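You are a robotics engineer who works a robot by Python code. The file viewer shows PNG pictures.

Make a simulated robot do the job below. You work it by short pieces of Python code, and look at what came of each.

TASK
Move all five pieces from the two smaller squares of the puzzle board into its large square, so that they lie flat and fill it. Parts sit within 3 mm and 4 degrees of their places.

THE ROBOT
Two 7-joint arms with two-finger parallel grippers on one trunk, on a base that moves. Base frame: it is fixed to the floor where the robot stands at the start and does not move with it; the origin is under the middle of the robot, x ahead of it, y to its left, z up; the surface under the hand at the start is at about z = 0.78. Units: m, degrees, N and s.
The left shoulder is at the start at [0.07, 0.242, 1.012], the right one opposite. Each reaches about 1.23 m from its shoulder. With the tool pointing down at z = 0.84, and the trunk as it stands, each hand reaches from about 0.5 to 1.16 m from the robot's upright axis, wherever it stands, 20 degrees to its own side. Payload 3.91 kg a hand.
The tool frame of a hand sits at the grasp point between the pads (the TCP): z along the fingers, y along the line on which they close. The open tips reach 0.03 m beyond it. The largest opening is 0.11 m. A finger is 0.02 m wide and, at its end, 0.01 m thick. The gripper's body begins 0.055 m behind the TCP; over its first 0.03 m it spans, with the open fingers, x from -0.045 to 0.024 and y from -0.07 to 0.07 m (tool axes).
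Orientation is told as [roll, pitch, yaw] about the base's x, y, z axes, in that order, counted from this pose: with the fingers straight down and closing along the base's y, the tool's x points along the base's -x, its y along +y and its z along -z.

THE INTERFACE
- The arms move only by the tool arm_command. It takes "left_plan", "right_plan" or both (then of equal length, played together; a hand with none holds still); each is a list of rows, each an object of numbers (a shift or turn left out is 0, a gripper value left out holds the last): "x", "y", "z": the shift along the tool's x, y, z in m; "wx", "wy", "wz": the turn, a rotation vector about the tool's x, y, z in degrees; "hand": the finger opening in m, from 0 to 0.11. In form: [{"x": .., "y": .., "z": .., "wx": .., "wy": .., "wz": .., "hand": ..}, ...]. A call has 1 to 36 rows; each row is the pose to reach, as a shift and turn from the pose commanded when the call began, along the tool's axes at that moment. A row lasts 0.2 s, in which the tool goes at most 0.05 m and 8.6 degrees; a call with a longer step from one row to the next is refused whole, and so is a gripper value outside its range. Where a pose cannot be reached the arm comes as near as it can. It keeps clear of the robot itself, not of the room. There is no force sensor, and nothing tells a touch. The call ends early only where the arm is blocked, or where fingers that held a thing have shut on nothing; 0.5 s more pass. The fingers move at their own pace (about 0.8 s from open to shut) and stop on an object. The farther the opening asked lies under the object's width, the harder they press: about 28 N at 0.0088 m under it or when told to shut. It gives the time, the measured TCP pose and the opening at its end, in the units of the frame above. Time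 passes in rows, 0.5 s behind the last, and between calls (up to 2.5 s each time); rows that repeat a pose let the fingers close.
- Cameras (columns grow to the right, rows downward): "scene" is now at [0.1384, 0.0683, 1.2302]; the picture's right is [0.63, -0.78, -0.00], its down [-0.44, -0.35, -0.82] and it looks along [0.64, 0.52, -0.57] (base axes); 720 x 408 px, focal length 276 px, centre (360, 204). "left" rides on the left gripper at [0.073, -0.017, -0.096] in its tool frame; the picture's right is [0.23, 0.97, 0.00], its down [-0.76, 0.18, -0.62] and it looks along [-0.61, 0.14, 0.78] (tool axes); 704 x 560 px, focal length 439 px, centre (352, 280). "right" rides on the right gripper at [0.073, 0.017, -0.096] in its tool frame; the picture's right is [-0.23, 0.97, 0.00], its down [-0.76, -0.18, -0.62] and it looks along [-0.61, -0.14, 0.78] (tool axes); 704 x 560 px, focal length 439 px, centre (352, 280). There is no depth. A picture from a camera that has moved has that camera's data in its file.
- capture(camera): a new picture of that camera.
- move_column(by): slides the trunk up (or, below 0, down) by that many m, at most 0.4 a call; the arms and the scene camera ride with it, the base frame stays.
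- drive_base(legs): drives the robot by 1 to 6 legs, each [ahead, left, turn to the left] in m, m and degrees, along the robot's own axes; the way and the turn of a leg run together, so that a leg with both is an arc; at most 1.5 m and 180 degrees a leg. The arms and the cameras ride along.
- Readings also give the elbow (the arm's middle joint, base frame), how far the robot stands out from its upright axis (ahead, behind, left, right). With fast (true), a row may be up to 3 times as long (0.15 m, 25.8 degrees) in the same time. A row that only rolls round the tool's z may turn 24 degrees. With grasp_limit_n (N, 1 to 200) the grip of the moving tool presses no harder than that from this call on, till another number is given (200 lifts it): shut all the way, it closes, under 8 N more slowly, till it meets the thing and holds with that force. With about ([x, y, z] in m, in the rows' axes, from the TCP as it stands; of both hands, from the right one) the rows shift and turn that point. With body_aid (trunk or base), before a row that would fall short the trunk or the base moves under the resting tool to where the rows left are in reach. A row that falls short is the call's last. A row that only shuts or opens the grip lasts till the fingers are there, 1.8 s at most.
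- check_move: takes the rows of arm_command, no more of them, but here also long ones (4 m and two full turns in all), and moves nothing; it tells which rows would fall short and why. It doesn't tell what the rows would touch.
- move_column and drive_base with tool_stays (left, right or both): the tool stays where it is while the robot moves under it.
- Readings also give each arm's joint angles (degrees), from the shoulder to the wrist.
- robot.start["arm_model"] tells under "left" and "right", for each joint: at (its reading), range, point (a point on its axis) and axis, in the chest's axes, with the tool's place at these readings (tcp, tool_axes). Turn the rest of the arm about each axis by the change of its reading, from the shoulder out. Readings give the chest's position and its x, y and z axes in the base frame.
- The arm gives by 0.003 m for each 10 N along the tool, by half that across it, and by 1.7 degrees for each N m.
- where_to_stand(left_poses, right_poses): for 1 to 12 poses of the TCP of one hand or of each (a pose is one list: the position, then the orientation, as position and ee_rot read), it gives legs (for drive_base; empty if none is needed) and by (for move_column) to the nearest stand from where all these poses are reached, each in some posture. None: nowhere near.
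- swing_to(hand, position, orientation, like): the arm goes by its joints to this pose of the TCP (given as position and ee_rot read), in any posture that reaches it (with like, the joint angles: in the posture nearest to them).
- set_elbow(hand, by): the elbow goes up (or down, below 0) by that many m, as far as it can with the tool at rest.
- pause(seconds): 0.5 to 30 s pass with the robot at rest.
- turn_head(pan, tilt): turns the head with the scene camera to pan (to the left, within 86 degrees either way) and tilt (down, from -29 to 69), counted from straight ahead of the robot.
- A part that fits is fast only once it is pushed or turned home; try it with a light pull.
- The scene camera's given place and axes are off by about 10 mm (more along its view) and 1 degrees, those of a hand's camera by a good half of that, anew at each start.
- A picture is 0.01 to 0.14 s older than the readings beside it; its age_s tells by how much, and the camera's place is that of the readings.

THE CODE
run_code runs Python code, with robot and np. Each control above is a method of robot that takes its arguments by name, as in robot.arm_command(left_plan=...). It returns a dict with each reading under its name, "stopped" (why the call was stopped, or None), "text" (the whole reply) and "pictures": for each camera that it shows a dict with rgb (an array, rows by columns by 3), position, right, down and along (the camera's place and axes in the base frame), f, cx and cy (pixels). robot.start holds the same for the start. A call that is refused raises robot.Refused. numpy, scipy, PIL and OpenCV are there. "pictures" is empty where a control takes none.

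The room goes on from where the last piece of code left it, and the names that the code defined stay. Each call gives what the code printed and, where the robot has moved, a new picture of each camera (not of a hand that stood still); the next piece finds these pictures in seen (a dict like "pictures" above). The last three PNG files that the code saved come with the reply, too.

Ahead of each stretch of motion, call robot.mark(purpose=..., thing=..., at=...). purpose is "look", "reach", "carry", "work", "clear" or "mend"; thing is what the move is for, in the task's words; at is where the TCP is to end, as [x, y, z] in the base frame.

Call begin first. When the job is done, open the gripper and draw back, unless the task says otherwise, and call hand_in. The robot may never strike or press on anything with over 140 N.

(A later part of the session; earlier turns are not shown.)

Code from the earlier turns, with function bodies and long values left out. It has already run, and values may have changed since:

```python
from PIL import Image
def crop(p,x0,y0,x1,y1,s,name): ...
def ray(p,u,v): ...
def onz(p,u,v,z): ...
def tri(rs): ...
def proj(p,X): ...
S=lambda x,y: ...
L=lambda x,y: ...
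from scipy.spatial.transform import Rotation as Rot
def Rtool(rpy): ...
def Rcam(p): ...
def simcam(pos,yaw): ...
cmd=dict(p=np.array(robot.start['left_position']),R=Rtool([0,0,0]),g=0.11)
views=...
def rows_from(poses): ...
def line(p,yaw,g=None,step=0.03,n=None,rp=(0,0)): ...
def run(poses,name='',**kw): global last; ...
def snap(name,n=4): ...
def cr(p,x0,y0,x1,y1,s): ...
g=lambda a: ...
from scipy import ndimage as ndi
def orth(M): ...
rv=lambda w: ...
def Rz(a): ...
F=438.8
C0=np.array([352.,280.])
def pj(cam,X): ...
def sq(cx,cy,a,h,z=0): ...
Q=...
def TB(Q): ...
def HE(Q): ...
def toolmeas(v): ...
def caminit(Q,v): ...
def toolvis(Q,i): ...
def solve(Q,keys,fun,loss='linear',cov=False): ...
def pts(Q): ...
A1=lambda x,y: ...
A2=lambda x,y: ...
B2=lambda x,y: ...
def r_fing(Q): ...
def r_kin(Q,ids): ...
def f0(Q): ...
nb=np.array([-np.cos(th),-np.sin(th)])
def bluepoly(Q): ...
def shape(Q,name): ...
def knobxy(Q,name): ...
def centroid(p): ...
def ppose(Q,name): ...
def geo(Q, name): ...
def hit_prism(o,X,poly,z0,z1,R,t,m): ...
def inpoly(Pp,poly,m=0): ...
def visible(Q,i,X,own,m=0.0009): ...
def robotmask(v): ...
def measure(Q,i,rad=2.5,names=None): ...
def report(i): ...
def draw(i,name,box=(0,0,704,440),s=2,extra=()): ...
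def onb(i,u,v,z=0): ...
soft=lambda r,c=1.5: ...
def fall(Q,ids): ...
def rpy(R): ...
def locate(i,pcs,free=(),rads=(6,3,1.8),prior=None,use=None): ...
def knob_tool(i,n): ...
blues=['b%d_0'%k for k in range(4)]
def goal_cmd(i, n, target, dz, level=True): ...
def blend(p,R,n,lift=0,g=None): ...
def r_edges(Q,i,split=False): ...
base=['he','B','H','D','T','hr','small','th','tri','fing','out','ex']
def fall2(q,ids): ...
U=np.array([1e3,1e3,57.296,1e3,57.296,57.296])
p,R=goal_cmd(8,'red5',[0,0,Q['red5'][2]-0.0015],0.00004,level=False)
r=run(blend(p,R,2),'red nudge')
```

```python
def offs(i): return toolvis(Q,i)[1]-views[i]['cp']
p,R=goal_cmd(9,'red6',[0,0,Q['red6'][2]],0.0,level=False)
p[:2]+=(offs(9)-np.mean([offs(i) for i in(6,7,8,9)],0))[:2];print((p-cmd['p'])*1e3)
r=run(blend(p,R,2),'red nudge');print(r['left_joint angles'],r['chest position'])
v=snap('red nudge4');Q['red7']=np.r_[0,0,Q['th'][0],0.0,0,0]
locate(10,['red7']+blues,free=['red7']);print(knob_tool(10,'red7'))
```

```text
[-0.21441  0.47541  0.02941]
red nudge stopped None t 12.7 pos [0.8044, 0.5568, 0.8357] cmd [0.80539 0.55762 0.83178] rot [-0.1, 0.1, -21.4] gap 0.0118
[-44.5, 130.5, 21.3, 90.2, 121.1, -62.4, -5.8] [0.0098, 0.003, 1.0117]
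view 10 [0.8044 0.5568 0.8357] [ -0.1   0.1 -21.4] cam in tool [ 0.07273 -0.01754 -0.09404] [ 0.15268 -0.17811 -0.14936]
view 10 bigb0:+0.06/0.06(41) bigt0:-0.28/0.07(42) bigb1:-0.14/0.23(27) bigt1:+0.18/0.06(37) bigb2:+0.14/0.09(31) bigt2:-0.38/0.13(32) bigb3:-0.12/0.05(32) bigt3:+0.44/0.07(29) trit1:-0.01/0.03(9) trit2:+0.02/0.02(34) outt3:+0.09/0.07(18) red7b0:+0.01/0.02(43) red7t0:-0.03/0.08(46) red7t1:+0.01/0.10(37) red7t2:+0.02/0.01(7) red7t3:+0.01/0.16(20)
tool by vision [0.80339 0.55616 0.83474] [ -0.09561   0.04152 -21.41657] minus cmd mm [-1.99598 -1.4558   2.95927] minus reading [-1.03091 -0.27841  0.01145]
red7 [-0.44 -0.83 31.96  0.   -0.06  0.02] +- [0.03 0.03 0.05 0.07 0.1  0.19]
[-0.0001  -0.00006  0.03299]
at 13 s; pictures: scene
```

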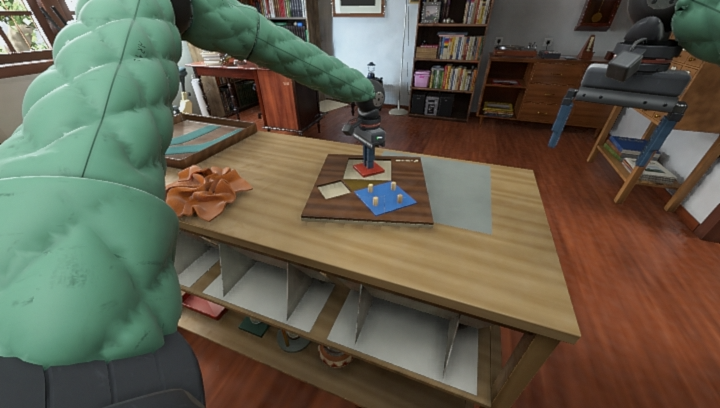

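```python
p=cmd['p']+np.array([-0.00008,0.00065,0.0005])
r=run(blend(p,cmd['R'],2),'red nudge');print(r['left_joint angles'],r['chest position'])
v=snap('red nudge5');Q['red8']=np.r_[0,0,Q['th'][0],0.0,0,0]
locate(11,['red8']+blues,free=['red8']);print(knob_tool(11,'red8'))
```

```text
red nudge stopped None t 13.4 pos [0.8046, 0.557, 0.8357] cmd [0.80531 0.55827 0.83228] rot [-0.1, 0.1, -21.4] gap 0.0118
[-44.5, 130.5, 21.3, 90.1, 121.1, -62.4, -5.8] [0.0097, 0.003, 1.0117]
view 11 [0.8046 0.557  0.8357] [ -0.1   0.1 -21.4] cam in tool [ 0.07273 -0.01754 -0.09414] [ 0.16506 -0.15676 -0.17334]
view 11 bigb0:+0.06/0.07(41) bigt0:-0.28/0.06(42) bigb1:-0.13/0.26(32) bigt1:+0.19/0.07(37) bigb2:+0.14/0.08(31) bigt2:-0.39/0.13(32) bigb3:-0.11/0.06(32) bigt3:+0.43/0.07(29) trit1:-0.03/0.03(7) trit2:+0.01/0.03(34) outt3:+0.10/0.08(17) red8b0:+0.00/0.02(43) red8t0:-0.03/0.09(46) red8t1:+0.01/0.10(37) red8t2:+0.01/0.01(7) red8t3:+0.05/0.17(20)
tool by vision [0.80339 0.55686 0.83472] [ -0.10696   0.03981 -21.41355] minus cmd mm [-1.91627 -1.40621  2.43746] minus reading [-1.22209  0.21503 -0.05265]
red8 [-0.06 -0.26 31.97 -0.02 -0.05 -0.  ] +- [0.03 0.03 0.05 0.07 0.1  0.19]
[-0.00011 -0.00006  0.03299]
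at 13 s; pictures: scene
```

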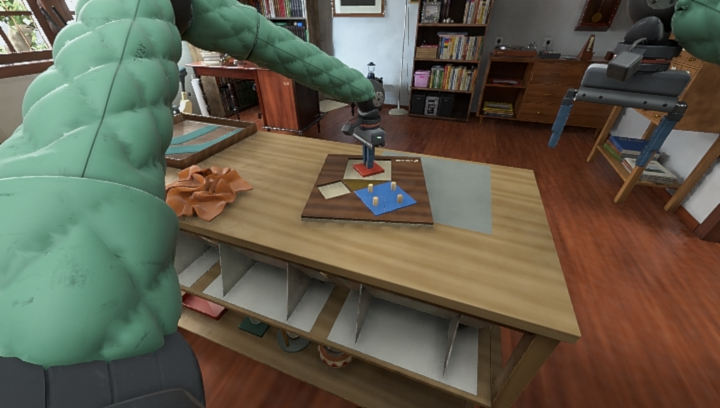

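```python
def ss(t): t=np.clip(t,0,1);return 3*t*t-2*t**3
def arch(p,R,ztop,zfree0,zfree1=None,g=None,speed=0.022,n=None):
    # straight up to zfree0, rounded over ztop, straight down from zfree1
    a=cmd['p'].copy();b=np.array(p,float);zfree1=max(b[2],zfree1 or 0)
    a1=np.r_[a[:2],max(zfree0,a[2])];b1=np.r_[b[:2],zfree1];zc=(ztop-0.125*(a1[2]+b1[2]))/0.75
    t=np.linspace(0,1,200)[:,None]
    bez=(1-t)**3*a1+3*t*(1-t)**2*np.r_[a[:2],zc]+3*t*t*(1-t)*np.r_[b[:2],zc]+t**3*b1
    path=np.vstack([a,bez,b]);fr=np.r_[0,ss(t[:,0]),1]
    d=np.r_[0,np.cumsum(np.linalg.norm(np.diff(path,axis=0)*[1,1,1.8],axis=1)+1e-9)]
    n=n or int(np.ceil(d[-1]/speed));w=Rot.from_matrix(cmd['R'].T@R).as_rotvec();out=[]
    for i in range(1,n+1):
        s=ss(i/n)*d[-1];out.append((np.array([np.interp(s,d,path[:,k]) for k in range(3)]),cmd['R']@rv(np.interp(s,d,fr)*w),g))
    return out
def knob_world(n):
    R,t=ppose(Q,n);Rb,tb=TB(Q);return Rb@(R@np.r_[knobxy(Q,n),Q['T'][0]]+t)+tb
t=Q['tri'].reshape(3,2);th=Q['th'][0];Q['mid'][:2]=(t[1]+t[2])/2+nb*(0.0049+0.0631);Q['mid'][2]=0.0631;Q['bs']=np.array([0.0624,0.0624])
for k in range(4): Q['b%d_0'%k]=np.r_[Q['mid'][:2],k*np.pi/2];print(k,knob_world('b%d_0'%k))
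k2=knob_world('b2_0');OFF=np.array([-0.0018,-0.001,0.0025])
robot.mark(purpose='clear',thing='red square piece',at=[0.8034,0.5569,0.835])
r=run([(cmd['p'],cmd['R'],0.034)],'release red')
robot.mark(purpose='reach',thing='first blue piece',at=[float(k2[0]),float(k2[1]),0.835])
r=run(arch(np.r_[k2[:2],0.872]-OFF,cmd['R'],0.885,0.858,speed=0.028),'over b2')
v=snap('over b2');v['pcs']=blues;Q['c12']=caminit(Q,v);draw(12,'a.png')
```

```text
0 [0.68883 0.46123 0.80186]
1 [0.64757 0.41282 0.80192]
2 [0.69599 0.37156 0.80194]
3 [0.73725 0.41997 0.80188]
release red stopped None t 13.9 pos [0.8043, 0.5571, 0.8344] cmd [0.80531 0.55827 0.83228] rot [-0.2, 0.1, -21.4] gap 0.0337
over b2 stopped None t 17.2 pos [0.6975, 0.3724, 0.8715] cmd [0.69779 0.37256 0.8695 ] rot [0.1, 0.1, -21.3] gap 0.0337
view 12 [0.6975 0.3724 0.8715] [  0.1   0.1 -21.3] cam in tool [ 0.07291 -0.01725 -0.0965 ] [ 0.15326 -0.24851  0.00727]
at 17 s; pictures: scene, left, a.png
```

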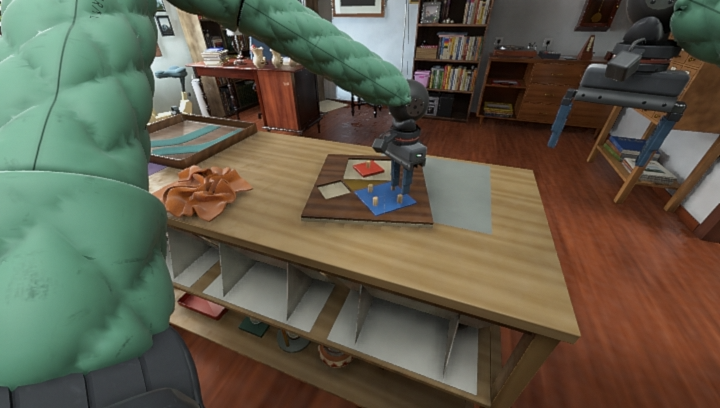

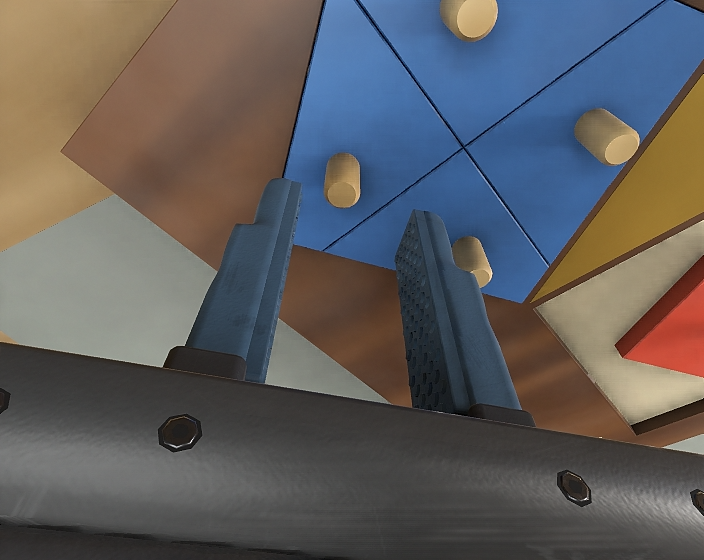

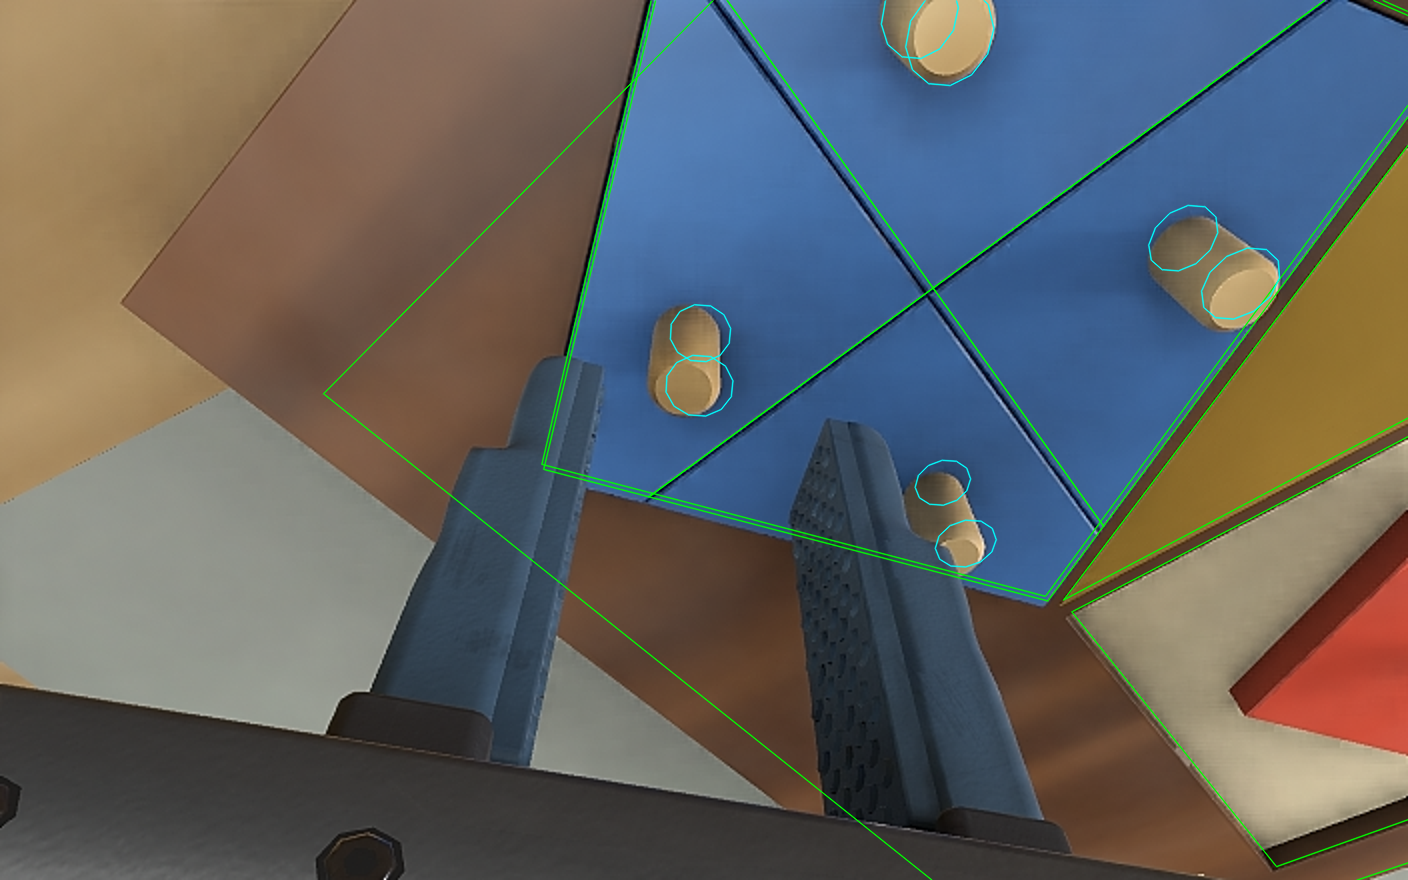

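```python
import inspect
c=onb(12,61,151.3);print(c);Q['out'][0]=c[0];Q['out'][2]=c[1];out0=Q['out'].copy()
def label(Q,i,uv,skip=None):
    # which piece (or None) the ray of each pixel meets
    c=Q['c%d'%i];d=np.c_[(uv-C0)/F,np.ones(len(uv))]@rv(c[3:]).T;X=c[:3]+d*((-0.001-c[2])/d[:,2])[:,None];lab=np.array(['']*len(uv),object)
    for nm in views[i]['pcs']:
        if nm==skip: continue
        R,t=ppose(Q,nm);lab[hit_prism(c[:3],X,shape(Q,nm),0,Q['T'][0],R,t,0)]=nm[0]
    return lab
def measure(Q,i,rad=2.5,names=None):
    v=views[i];cam=Q['c%d'%i];img=v['pic'].get('avg',v['pic']['rgb']).astype(np.float32);mask=robotmask(v)
    Y=img@np.array([.3,.59,.11],np.float32);feats=dict(Y=Y,r=img[...,0]-img[...,1],b=img[...,2]-img[...,0],R=img[...,0],B=img[...,2])
    obs=[]
    for nm in names or ['big','small','mid','tri','out']+v['pcs']:
        top,bot=geo(Q,nm);n=len(top)
        for j in range(n):
            a,b=top[j],top[(j+1)%n];e=b-a;no=np.array([e[1],-e[0],0]);no/=np.linalg.norm(no)
            X=a+e*np.linspace(0,1,60)[:,None];uv=pj(cam,X);ok=(uv[:,0]>6)&(uv[:,0]<698)&(uv[:,1]>6)&(uv[:,1]<440)&(((X-cam[:3])@rv(cam[3:]))[:,2]>0.03)
            if ok.sum()<3: continue
            X=X[ok];uv=uv[ok];ln=np.linalg.norm(uv[-1]-uv[0]);tt=(uv[-1]-uv[0])/ln;nn=np.array([tt[1],-tt[0]]);mid=X[len(X)//2];fr=np.linspace(0,1,60)[ok]
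            if (pj(cam,mid+no*0.001)-pj(cam,mid))@nn<0: nn=-nn
            wall=(pj(cam,mid+bot[j]-top[j])-pj(cam,mid))@nn
            if nm in('big','small','mid'):
                es=[(0,'Y',-1,6)] if wall>0.3 else [(1,'Y',-1,8),(0,'Y',1,4)] if wall<-3 else [(1,'Y',-1,8)] if wall<-1.5 else []
            elif nm=='tri': es=[(0,'Y',-1,8)]
            elif nm=='out': es=[(0,'Y',1,6)] if wall<0 else []
            else:
                f='r' if nm.startswith('red') else 'b'
                es=[(0,f,-1,6)] if wall<0.3 else [(1,f,-1,5),(0,f.upper(),-1,5)] if wall>2.5 else [(1,f,-1,5)] if wall>1.2 else []
            for lv,f,sg,mg in es:
                a,b=(top,bot)[lv][j],(top,bot)[lv][(j+1)%n];N=int(min(ln/6,70))
                if N<2: continue
                mm=0.0025/np.linalg.norm(b-a);X=a+(b-a)*np.linspace(max(mm,fr[0]),min(1-mm,fr[-1]),N)[:,None];uv=pj(cam,X)
                ok=(uv[:,0]>6)&(uv[:,0]<698)&(uv[:,1]>6)&(uv[:,1]<554)&visible(Q,i,X,nm)
                uv=uv[ok];uv=uv[~mask[uv[:,1].astype(int),uv[:,0].astype(int)]]
                if len(uv)<2: continue
                s_=np.arange(-rad-.5,rad+.51,.25);G=uv[:,None,None]+s_[None,:,None,None]*nn+np.arange(-3,4)[None,None,:,None]*tt-0.5
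                def prof(f): 
                    pr=ndi.map_coordinates(feats[f],[G[...,1],G[...,0]],order=1,mode='nearest').mean(2);return pr[:,4:]-pr[:,:-4]
                gr=sg*prof(f)
                if f=='b': gr=np.where((label(Q,i,uv+4*nn,nm)=='b')[:,None],-prof('B'),gr)
                s2=s_[2:-2];out=[]
                for k in range(len(uv)):
                    m=np.argmax(gr[k])
                    if 0<m<len(s2)-1 and gr[k,m]>mg:
                        w=np.clip(gr[k]-0.5*gr[k,m],0,None)*(np.abs(s2-s2[m])<1.6);out.append(uv[k]+nn*(w@s2)/w.sum())
                if len(out)>=2: obs.append((nm,lv,j,np.array(out),nn))
    v['obs']=obs;return obs
Q['red']=Q['red8'][:3].copy()
locate(12,['red']+blues,free=[],use=['red']+blues,rads=(6,3))
for i in range(3): measure(Q,i,2,names=['big','small','tri','out','red0']+blues)
b0={n:np.r_[Q['mid'][:2],k*np.pi/2] for k,n in enumerate(blues)};bs0=Q['bs'].copy();red0_=Q['red'].copy()
ids=[0,1,2,3,4,5,11,12]
def fall3(q): return np.concatenate([fall2(q,ids),(q['bs']-bs0)/0.001,(q['red']-red0_)/[.0005,.0005,.01]]+[(q[n]-b0[n])/[.0007,.0007,.01] for n in blues])
for it in range(2):
    measure(Q,12,2.5,names=['big','small','tri','out','red']+blues)
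    s,sd=solve(Q,base+['bs','red0','red1','red2','red8','red']+blues+['c%d'%i for i in ids],fall3)
for k in base+['bs']: print(k,Q[k],sd[k])
for n in blues+['red']: print(n,Q[n]*U[:3],sd[n]*U[:3])
print(Q['mid']);report(12);report(2);report(1)
for n,uv in [('b2_0',(343,194.5)),('b0_0',(621.5,149)),('b1_0',(476.5,18))]:
    R,t=ppose(Q,n);print(n,R.T@(onb(12,*uv,Q['T'][0]-Q['D'][0]+Q['kh'][0])-t))
draw(12,'a.png');crop(views[12]['pic'],400,90,520,200,9,'b.png')
```

```text
[-0.26917 -0.17802  0.     ]
view 12 bigt1:+0.19/0.10(30) bigb2:+0.11/0.67(24) bigb3:-0.03/0.03(10) bigt3:+0.47/0.04(9) trit1:-0.07/0.18(45) trit2:-0.03/0.09(30) outt1:+0.01/0.07(29) outt2:-2.86/0.46(30) redb1:+0.34/0.11(17) redt1:-0.43/0.44(17) redt2:+0.08/0.02(12) b0_0t1:+0.27/0.15(35) b2_0t1:+0.12/0.09(25) b2_0t2:+0.19/0.03(4) b3_0t1:+0.23/0.03(14) b3_0t2:+0.55/0.04(7)
tool by vision [0.69662 0.3734  0.8708 ] [  0.06626  -0.02347 -21.32423] minus cmd mm [-1.16825  0.83931  1.2977 ] minus reading [-0.89554  1.24868 -0.98043]
he [-0.00119  0.00002  0.00377  0.0085  -0.0016  -0.01686] [0.00035 0.00026 0.00052 0.00142 0.00145 0.00156]
B [ 0.80378  0.55675  0.79891 -0.00127  0.00103  0.58411] [0.00042 0.00031 0.00062 0.00134 0.00136 0.0016 ]
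H [0.07425] [0.00011]
D [0.00745] [0.00006]
T [0.01011] [0.00007]
hr [0.03876] [0.00006]
small [-0.13544  0.09091  0.03924] [0.0002  0.00015 0.00007]
th [0.55412] [0.00133]
tri [-0.07901  0.07396 -0.14545  0.03306 -0.07918 -0.07389] [0.00012 0.00018 0.00024 0.00013 0.00012 0.00014]
fing [0.00972 0.00078] [0.0001  0.00018]
out [-0.26975  0.09974 -0.17628  0.15154] [0.00049 0.00023 0.00036 0.02   ]
ex [0.00023 0.00051 0.00089 0.00006 0.00037 0.10247] [0.00003 0.00005 0.0001  0.00003 0.00019 0.04803]
bs [0.06269 0.06266] [0.00034 0.00038]
b0_0 [-170.06102  -56.21992    0.04702] [0.44736 0.38554 0.10123]
b1_0 [-170.0167   -56.21948   89.95507] [0.62546 0.4807  0.30283]
b2_0 [-170.15773  -56.3231   179.97616] [0.41791 0.4177  0.11898]
b3_0 [-169.93895  -56.17798  269.95003] [0.40685 0.36015 0.1108 ]
red [ 0.20843 -0.23724 31.98686] [0.14369 0.10338 0.17554]
[-0.16999 -0.05626  0.0631 ]
view 12 bigt1:-0.01/0.06(30) bigb2:+0.04/0.06(23) bigb3:-0.09/0.03(10) bigt3:+0.39/0.05(9) trit1:-0.04/0.04(46) trit2:-0.01/0.04(30) outt1:+0.01/0.07(29) outt2:+0.01/0.04(37) redb1:+0.08/0.03(17) redt1:-0.51/0.52(17) redt2:+0.01/0.02(12) b0_0t1:-0.02/0.07(35) b2_0t1:+0.00/0.09(25) b2_0t2:-0.01/0.03(4) b3_0t1:-0.02/0.03(14) b3_0t2:+0.00/0.04(7)
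view 2 bigt0:+0.05/0.07(32) bigb1:+0.02/0.06(40) bigt1:-0.01/0.04(40) bigb2:+0.11/0.05(29) bigt2:-0.44/0.14(29) bigb3:-0.00/0.05(25) bigt3:+0.08/0.09(25) trit1:+0.01/0.06(42) trit2:+0.03/0.06(39) outt3:+0.03/0.05(33) red0b0:-0.06/0.04(31) red0t0:+0.01/0.05(31) red0t1:-0.02/0.07(15) red0t2:-0.13/0.03(16) red0t3:-0.07/0.06(14) b0_0t1:+0.10/0.05(28) b3_0t1:+0.01/0.03(17) b3_0t2:+0.01/0.05(7)
view 1 bigt0:+0.00/0.03(31) bigt1:-0.00/0.39(29) bigb2:+0.09/0.04(27) bigt2:-0.40/0.05(27) bigb3:-0.02/0.03(24) bigt3:+0.04/0.05(25) smallb1:-0.05/0.09(16) smallt1:+0.13/0.11(17) smallb2:+0.06/0.05(21) smallt2:-0.15/0.06(21) smallt3:-0.04/0.06(21) trit0:+0.00/0.04(21) trit1:+0.01/0.10(12) trit2:-0.06/0.04(29) outt2:-0.09/0.03(3) outt3:+0.04/0.05(30) red0b0:-0.00/0.04(16) red0t0:+0.10/0.04(16) red0b1:-0.22/0.11(13) red0t1:-0.10/0.18(14) red0t2:-0.06/0.07(14) red0t3:-0.08/0.06(13) b0_0t1:+0.00/0.02(2) b0_0t2:+0.02/0.09(6) b1_0t1:+0.05/0.15(17) b3_0t1:+0.04/0.01(4) b3_0t2:-0.11/0.12(4)
b2_0 [0.02327 0.03986 0.03217]
b0_0 [0.02369 0.04028 0.03217]
b1_0 [0.02355 0.03982 0.03217]
at 17 s; pictures: a.png, b.png
```

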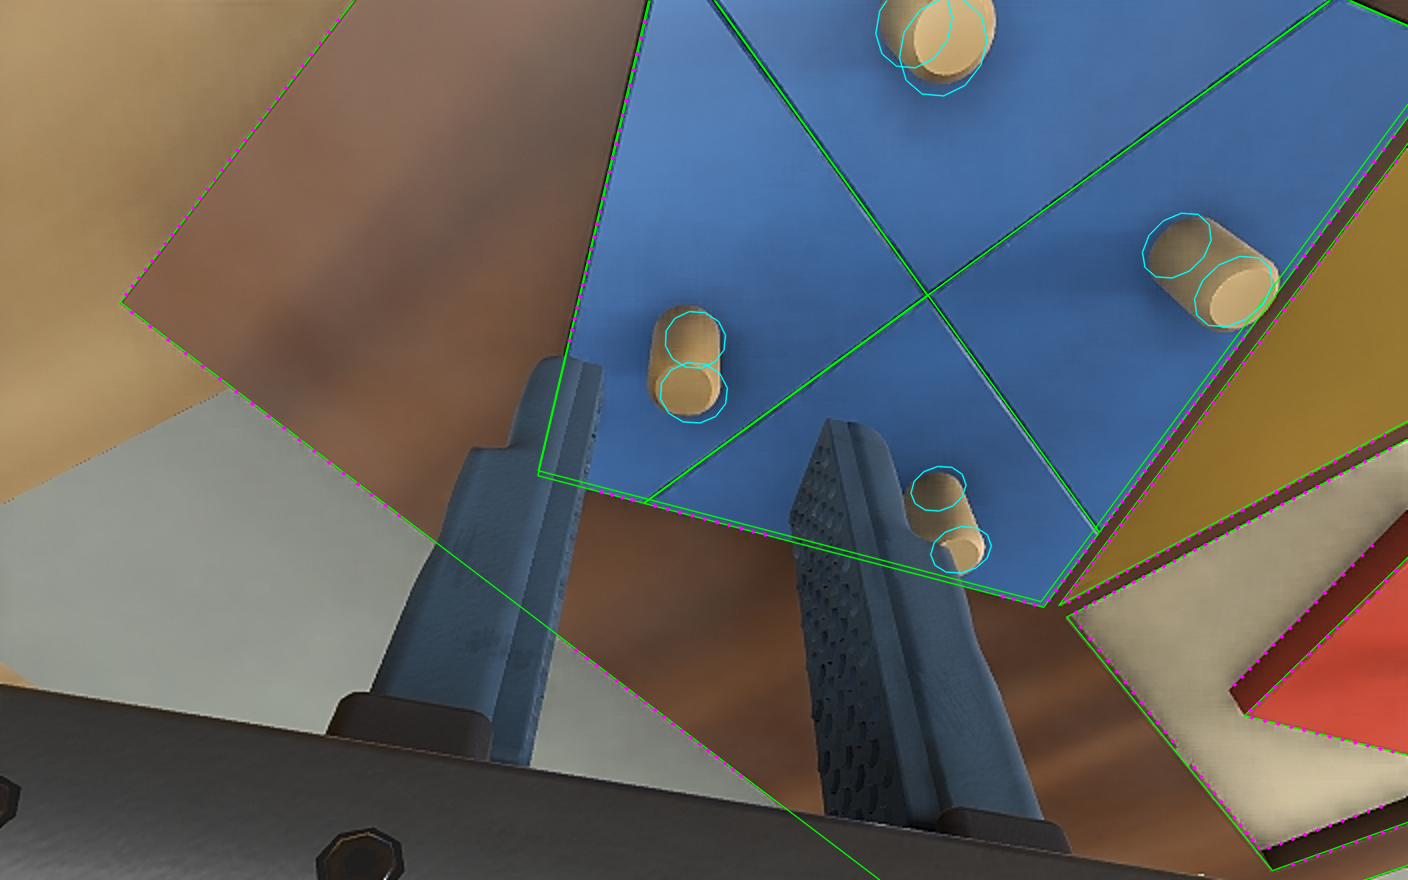

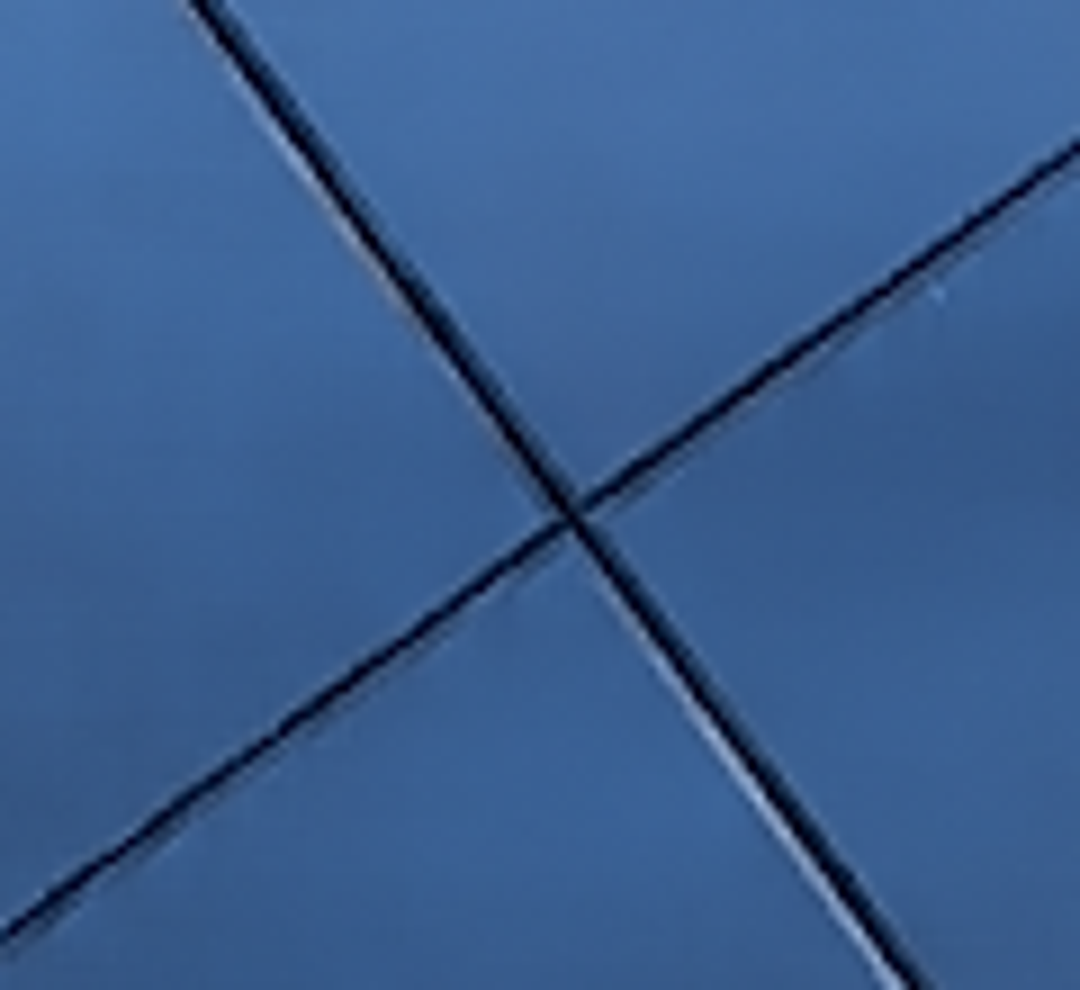

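```python
Q['bs']=np.array([0.06240,0.06261]);Q['bk']=np.array([0.0233,0.0398]);Q['mid']=np.array([-0.17004,-0.05623,0.06318])
for k,n in enumerate(blues): Q[n]=np.r_[Q[n][:2]+(Rz(Q[n][2])@[.0002,.0002,0])[:2],Q[n][2]]
RW=Rtool([0.1,0.0,-21.5])
def descend_to(i,n,nrows=5):
    k=knob_world(n);Rt,p=toolvis(Q,i)
    return run(blend(cmd['p']+k+[0,0,0.0340]-p,RW,nrows),'at '+n)
def grip(i,n):
    e=knob_tool(i,n);print('knob in tool',e*1e3)
    assert abs(e[0])<0.004 and abs(e[1])<0.004 and 0.031<e[2]<0.039
    p=cmd['p']+cmd['R']@np.array([e[0] if abs(e[0])>0.001 else 0,e[1],max(0,e[2]-0.035)])
    if np.linalg.norm(p-cmd['p'])<0.0005: return run([(cmd['p'],cmd['R'],0.0)],'grip')
    return run([(p,cmd['R'],0.022),(p,cmd['R'],0.0)],'grip')
descend_to(12,'b2_0');snap('at b2')
locate(13,['red']+blues,use=['red']+blues)
print(knob_tool(13,'b2_0')*1e3);draw(13,'a.png')
```

```text
at b2_0 stopped None t 18.8 pos [0.6959, 0.369, 0.8372] cmd [0.6961  0.36937 0.83406] rot [0.1, 0.1, -21.3] gap 0.0337
view 13 [0.6959 0.369  0.8372] [  0.1   0.1 -21.3] cam in tool [ 0.07334 -0.01752 -0.0966 ] [ 0.10563 -0.17181 -0.05952]
view 13 bigt1:-0.07/0.05(23) bigb2:+0.02/0.08(14) trit1:-0.02/0.05(29) trit2:-0.05/0.04(23) outt1:+0.01/0.05(37) outt2:-0.07/0.04(23) redb1:+0.60/0.03(6) redt1:-0.20/0.11(6) redt2:+0.00/0.04(5) b0_0t1:+0.03/0.04(21) b2_0t1:+0.07/0.11(24) b2_0t2:+0.01/0.02(6) b3_0t1:+0.00/0.04(12) b3_0t2:+0.01/0.04(8)
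tool by vision [0.69519 0.3687  0.83759] [  0.01357   0.09301 -21.34999] minus cmd mm [-0.91282 -0.67174  3.52907] minus reading [-0.45635 -0.04636  0.08157]
[ 0.14039  0.88621 35.70568]
at 19 s; pictures: scene, left, a.png
```

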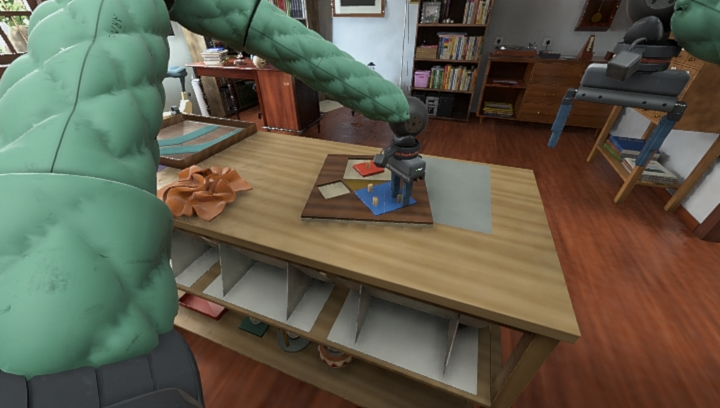

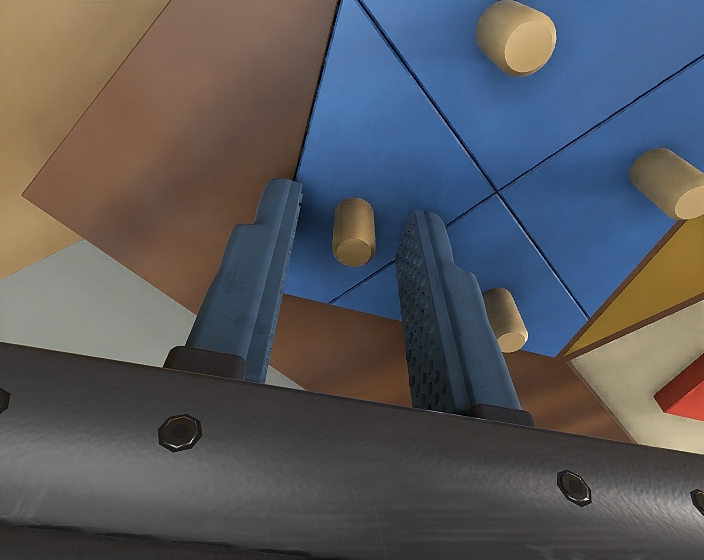

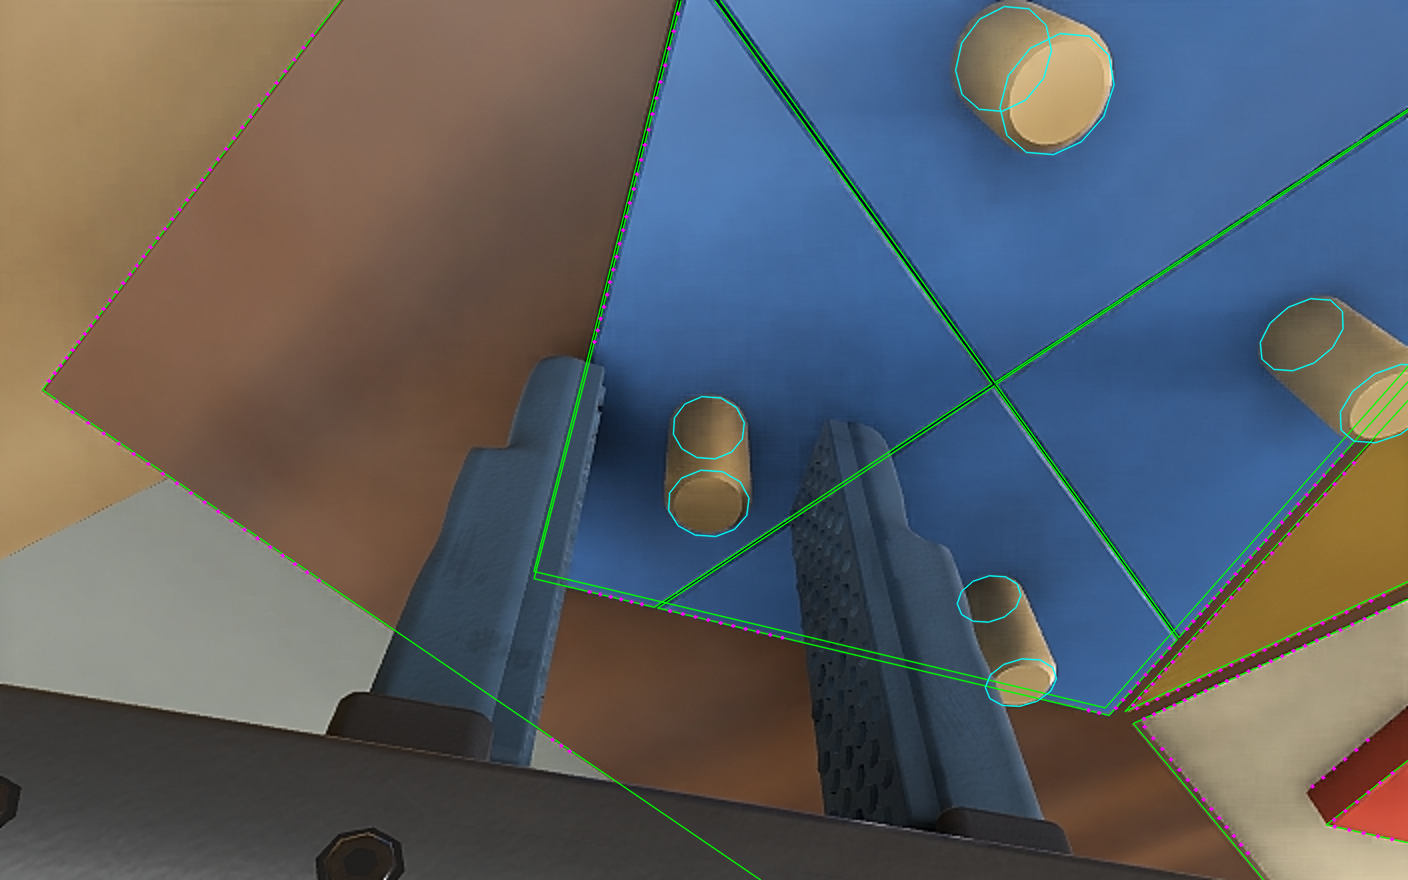

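```python
def tgt(k,gx=0.0004,gy=0.0004): return np.r_[(Rz(k*np.pi/2)@[-(Q['H'][0]-gx),-(Q['H'][0]-gy),0])[:2],k*np.pi/2]
def carried(i,n,j):
    # pose of piece n of view i, if it rode rigidly with the camera to view j
    ci,cj=Q['c%d'%i],Q['c%d'%j];R,t=ppose(Q,n);M=rv(cj[3:])@rv(ci[3:]).T;R2=M@R;t2=M@(t-ci[:3])+cj[:3]
    a=np.arctan2(R2[1,0]-R2[0,1],R2[0,0]+R2[1,1]);a=Q[n][2]+(a-Q[n][2]+np.pi)%(2*np.pi)-np.pi;w=Rot.from_matrix(R2@Rz(a).T).as_rotvec();k=np.r_[knobxy(Q,n),0];t3=t2+R2@k-Rz(a)@k
    return np.r_[t3[:2],a,t3[2]+Q['D'][0],w[:2]]
def see_held(i,n,new,others,name):
    v=snap(name);j=len(views)-1;Q['c%d'%j]=caminit(Q,v);Q[new]=carried(i,n,j)
    locate(j,others+[new],use=others,rads=(7,3));Q[new]=carried(i,n,j);print('rigid',Q[new]*U)
    locate(j,others+[new],free=[new],use=others+[new],rads=(4,2));print('knob in tool',knob_tool(j,new)*1e3);return j
grip(13,'b2_0');snap('grip b2');locate(14,['red']+blues,use=['red']+blues);print(knob_tool(14,'b2_0')*1e3)
assert 0.009<last['left_finger_gap']<0.014
p,R=goal_cmd(14,'b2_0',tgt(2),0.0155)
robot.mark(purpose='carry',thing='first blue piece',at=[float(p[0]+offs(14)[0]),float(p[1]+offs(14)[1]),0.837])
run(arch(p,R,0.892,0.862,0.866,speed=0.024),'b2 over place')
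rest=['red','b0_0','b1_0','b3_0']
j=see_held(14,'b2_0','b2_1',rest,'b2 over');print('target',tgt(2)*U[:3]);draw(j,'a.png')
```

```text
knob in tool [ 0.14039  0.88621 35.70568]
grip stopped None t 20.2 pos [0.6947, 0.3705, 0.8379] cmd [0.69643 0.3702  0.83336] rot [0.0, 0.1, -21.3] gap 0.0118
view 14 [0.6947 0.3705 0.8379] [  0.    0.1 -21.3] cam in tool [ 0.07029 -0.01671 -0.09578] [ 0.01671 -0.19873 -0.06584]
view 14 bigt1:-0.13/0.08(23) bigb2:-0.14/0.12(13) trit1:+0.09/0.05(29) trit2:+0.01/0.06(24) outt1:+0.15/0.37(37) outt2:+0.03/0.09(31) redt1:-0.53/0.07(7) redt2:+0.05/0.02(5) b0_0t1:-0.12/0.02(21) b2_0t1:-0.79/0.14(29) b3_0t1:+0.23/0.02(7) b3_0t2:-0.02/0.04(8)
tool by vision [0.69644 0.36936 0.83739] [  0.15443   0.23313 -21.17496] minus cmd mm [ 0.01492 -0.84098  4.0297 ] minus reading [ 0.40275 -0.74459 -0.42224]
[ 0.98242 -0.26516 35.5054 ]
b2 over place stopped None t 24.1 pos [0.8264, 0.6128, 0.8515] cmd [0.82827 0.61365 0.84844] rot [0.0, 0.1, -21.3] gap 0.0118
view 15 [0.8264 0.6128 0.8515] [  0.    0.1 -21.3] cam in tool [ 0.07182 -0.01635 -0.09517] [ 0.08394 -0.22196 -0.02751]
view 15 bigb2:+0.09/0.05(39) bigt2:-0.44/0.18(39) outt3:+0.01/0.07(24) redb0:+0.11/0.07(30) redt0:-2.07/0.91(32) redt1:-0.04/0.11(35) redt2:-0.05/0.03(33)
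tool by vision [0.82768 0.61318 0.85039] [  0.01356   0.04764 -21.32226] minus cmd mm [-0.59332 -0.4653   1.94688] minus reading [ 0.59192  0.37367 -0.72329]
rigid [ 73.6641   74.24555 179.82897  13.41466  -0.23262   0.00833]
view 15 bigb2:+0.08/0.05(39) bigt2:-0.48/0.19(39) outt3:+0.04/0.05(24) redb0:-0.01/0.06(30) redt0:-0.01/0.07(9) redt1:-0.03/0.10(35) redt2:-0.04/0.03(33) b2_1b0:+0.00/0.10(36) b2_1b1:-0.02/0.07(31) b2_1t3:-0.01/0.12(15)
tool by vision [0.82776 0.61317 0.85035] [ -0.01063   0.07784 -21.34509] minus cmd mm [-0.51273 -0.4761   1.90847] minus reading [ 0.67251  0.36288 -0.7617 ]
b2_1 [ 74.02  74.06 179.93  14.45   0.01   3.62] +- [0.1  0.06 0.06 0.27 0.19 0.85]
knob in tool [ 0.21808  0.44106 34.44813]
target [ 73.84704  73.84704 180.00069]
at 24 s; pictures: scene, left, a.png
```

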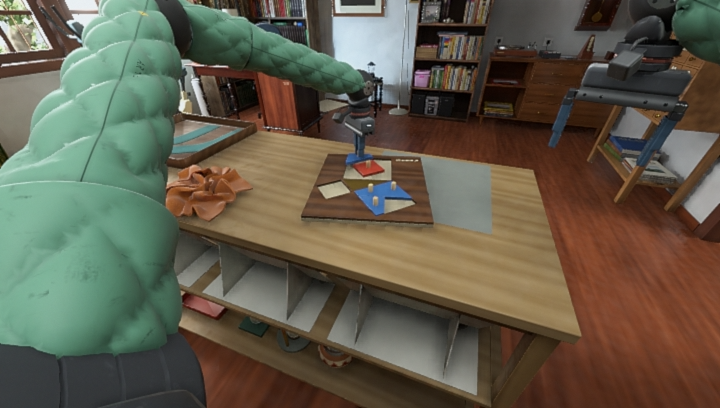

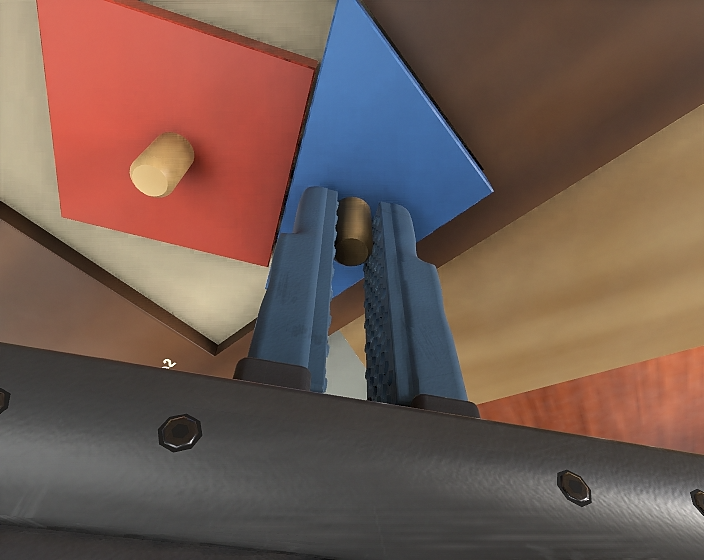

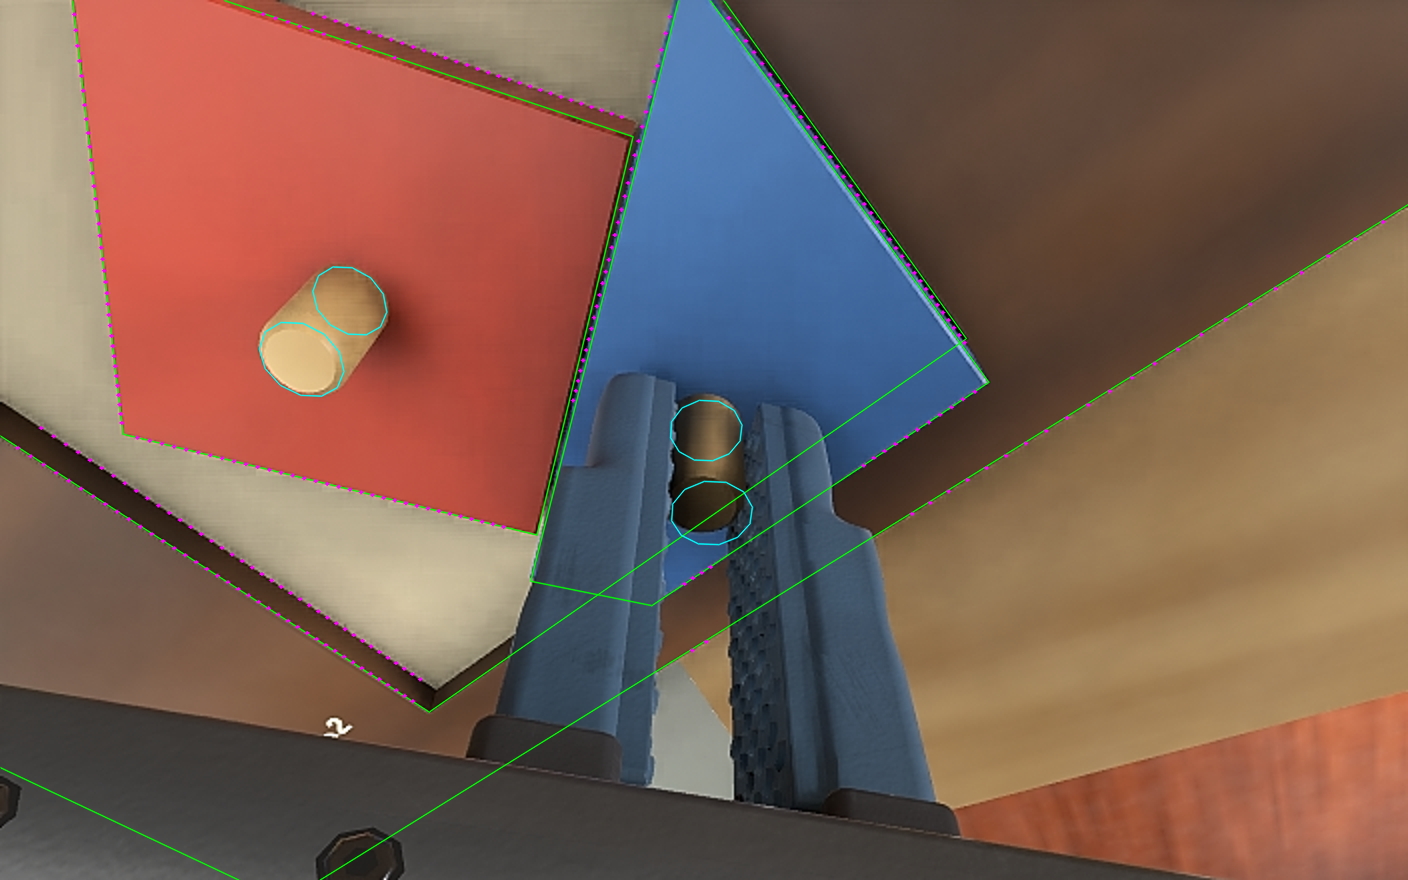

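```python
def fit_held(i,n,j,new,others,sdz=0.0002,st=0.004):
    c=carried(i,n,j);Q[new]=c.copy()
    def pr(q): return np.r_[(q[new][3]-c[3])/sdz,(q[new][4:]-c[4:])/st]
    locate(j,others+[new],free=[new],use=others+[new],rads=(4,2),prior=pr);print('knob in tool',knob_tool(j,new)*1e3)
for n in blues: Q[n+'g']=Q[n].copy()
bg=[n+'g' for n in blues]
locate(14,['red']+bg,free=['b2_0g'],use=['red']+bg,rads=(3,2));print(knob_tool(14,'b2_0g')*1e3)
fit_held(14,'b2_0',15,'b2_1',rest);draw(15,'a.png',box=(240,0,520,320),s=4)
Image.fromarray(np.hstack([g(cr(views[i]['pic'],260,0,510,320,3)) for i in(14,15)])).save('b.png')
```

```text
view 14 bigt1:-0.06/0.05(23) bigb2:+0.04/0.05(13) bigt2:-0.86/0.40(13) trit1:+0.03/0.05(29) trit2:-0.04/0.04(24) outt1:+0.04/0.08(37) outt2:-0.05/0.02(31) redb1:+0.53/0.04(7) redt1:-0.16/0.08(7) redt2:+0.04/0.01(6) b0_0gt1:+0.01/0.02(21) b2_0gt1:+0.03/0.13(29) b3_0gt1:+0.17/0.01(7) b3_0gt2:+0.13/0.04(8)
tool by vision [0.69635 0.36983 0.83741] [  0.00067   0.0706  -21.30869] minus cmd mm [-0.07747 -0.374    4.05139] minus reading [ 0.31037 -0.27761 -0.40055]
b2_0g [-169.8   -56.17  180.08] +- [1.58 2.55 0.08]
[ 0.71529  0.12146 35.52534]
view 15 bigb2:+0.08/0.05(39) bigt2:-0.48/0.19(39) outt3:+0.02/0.05(24) redb0:-0.01/0.06(30) redt0:-0.02/0.07(9) redt1:-0.03/0.10(35) redt2:-0.04/0.03(33) b2_1b0:+0.03/0.16(36) b2_1t1:+0.03/0.23(29) b2_1t3:+0.03/0.12(15)
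tool by vision [0.82777 0.61318 0.85033] [ -0.02006   0.0775  -21.35127] minus cmd mm [-0.50203 -0.47001  1.89277] minus reading [ 0.68321  0.36897 -0.7774 ]
b2_1 [ 74.22  74.02 180.04  13.47   0.13   0.04] +- [0.1  0.07 0.06 0.13 0.15 0.21]
knob in tool [ 0.34109  0.08468 35.39229]
at 24 s; pictures: a.png, b.png
```

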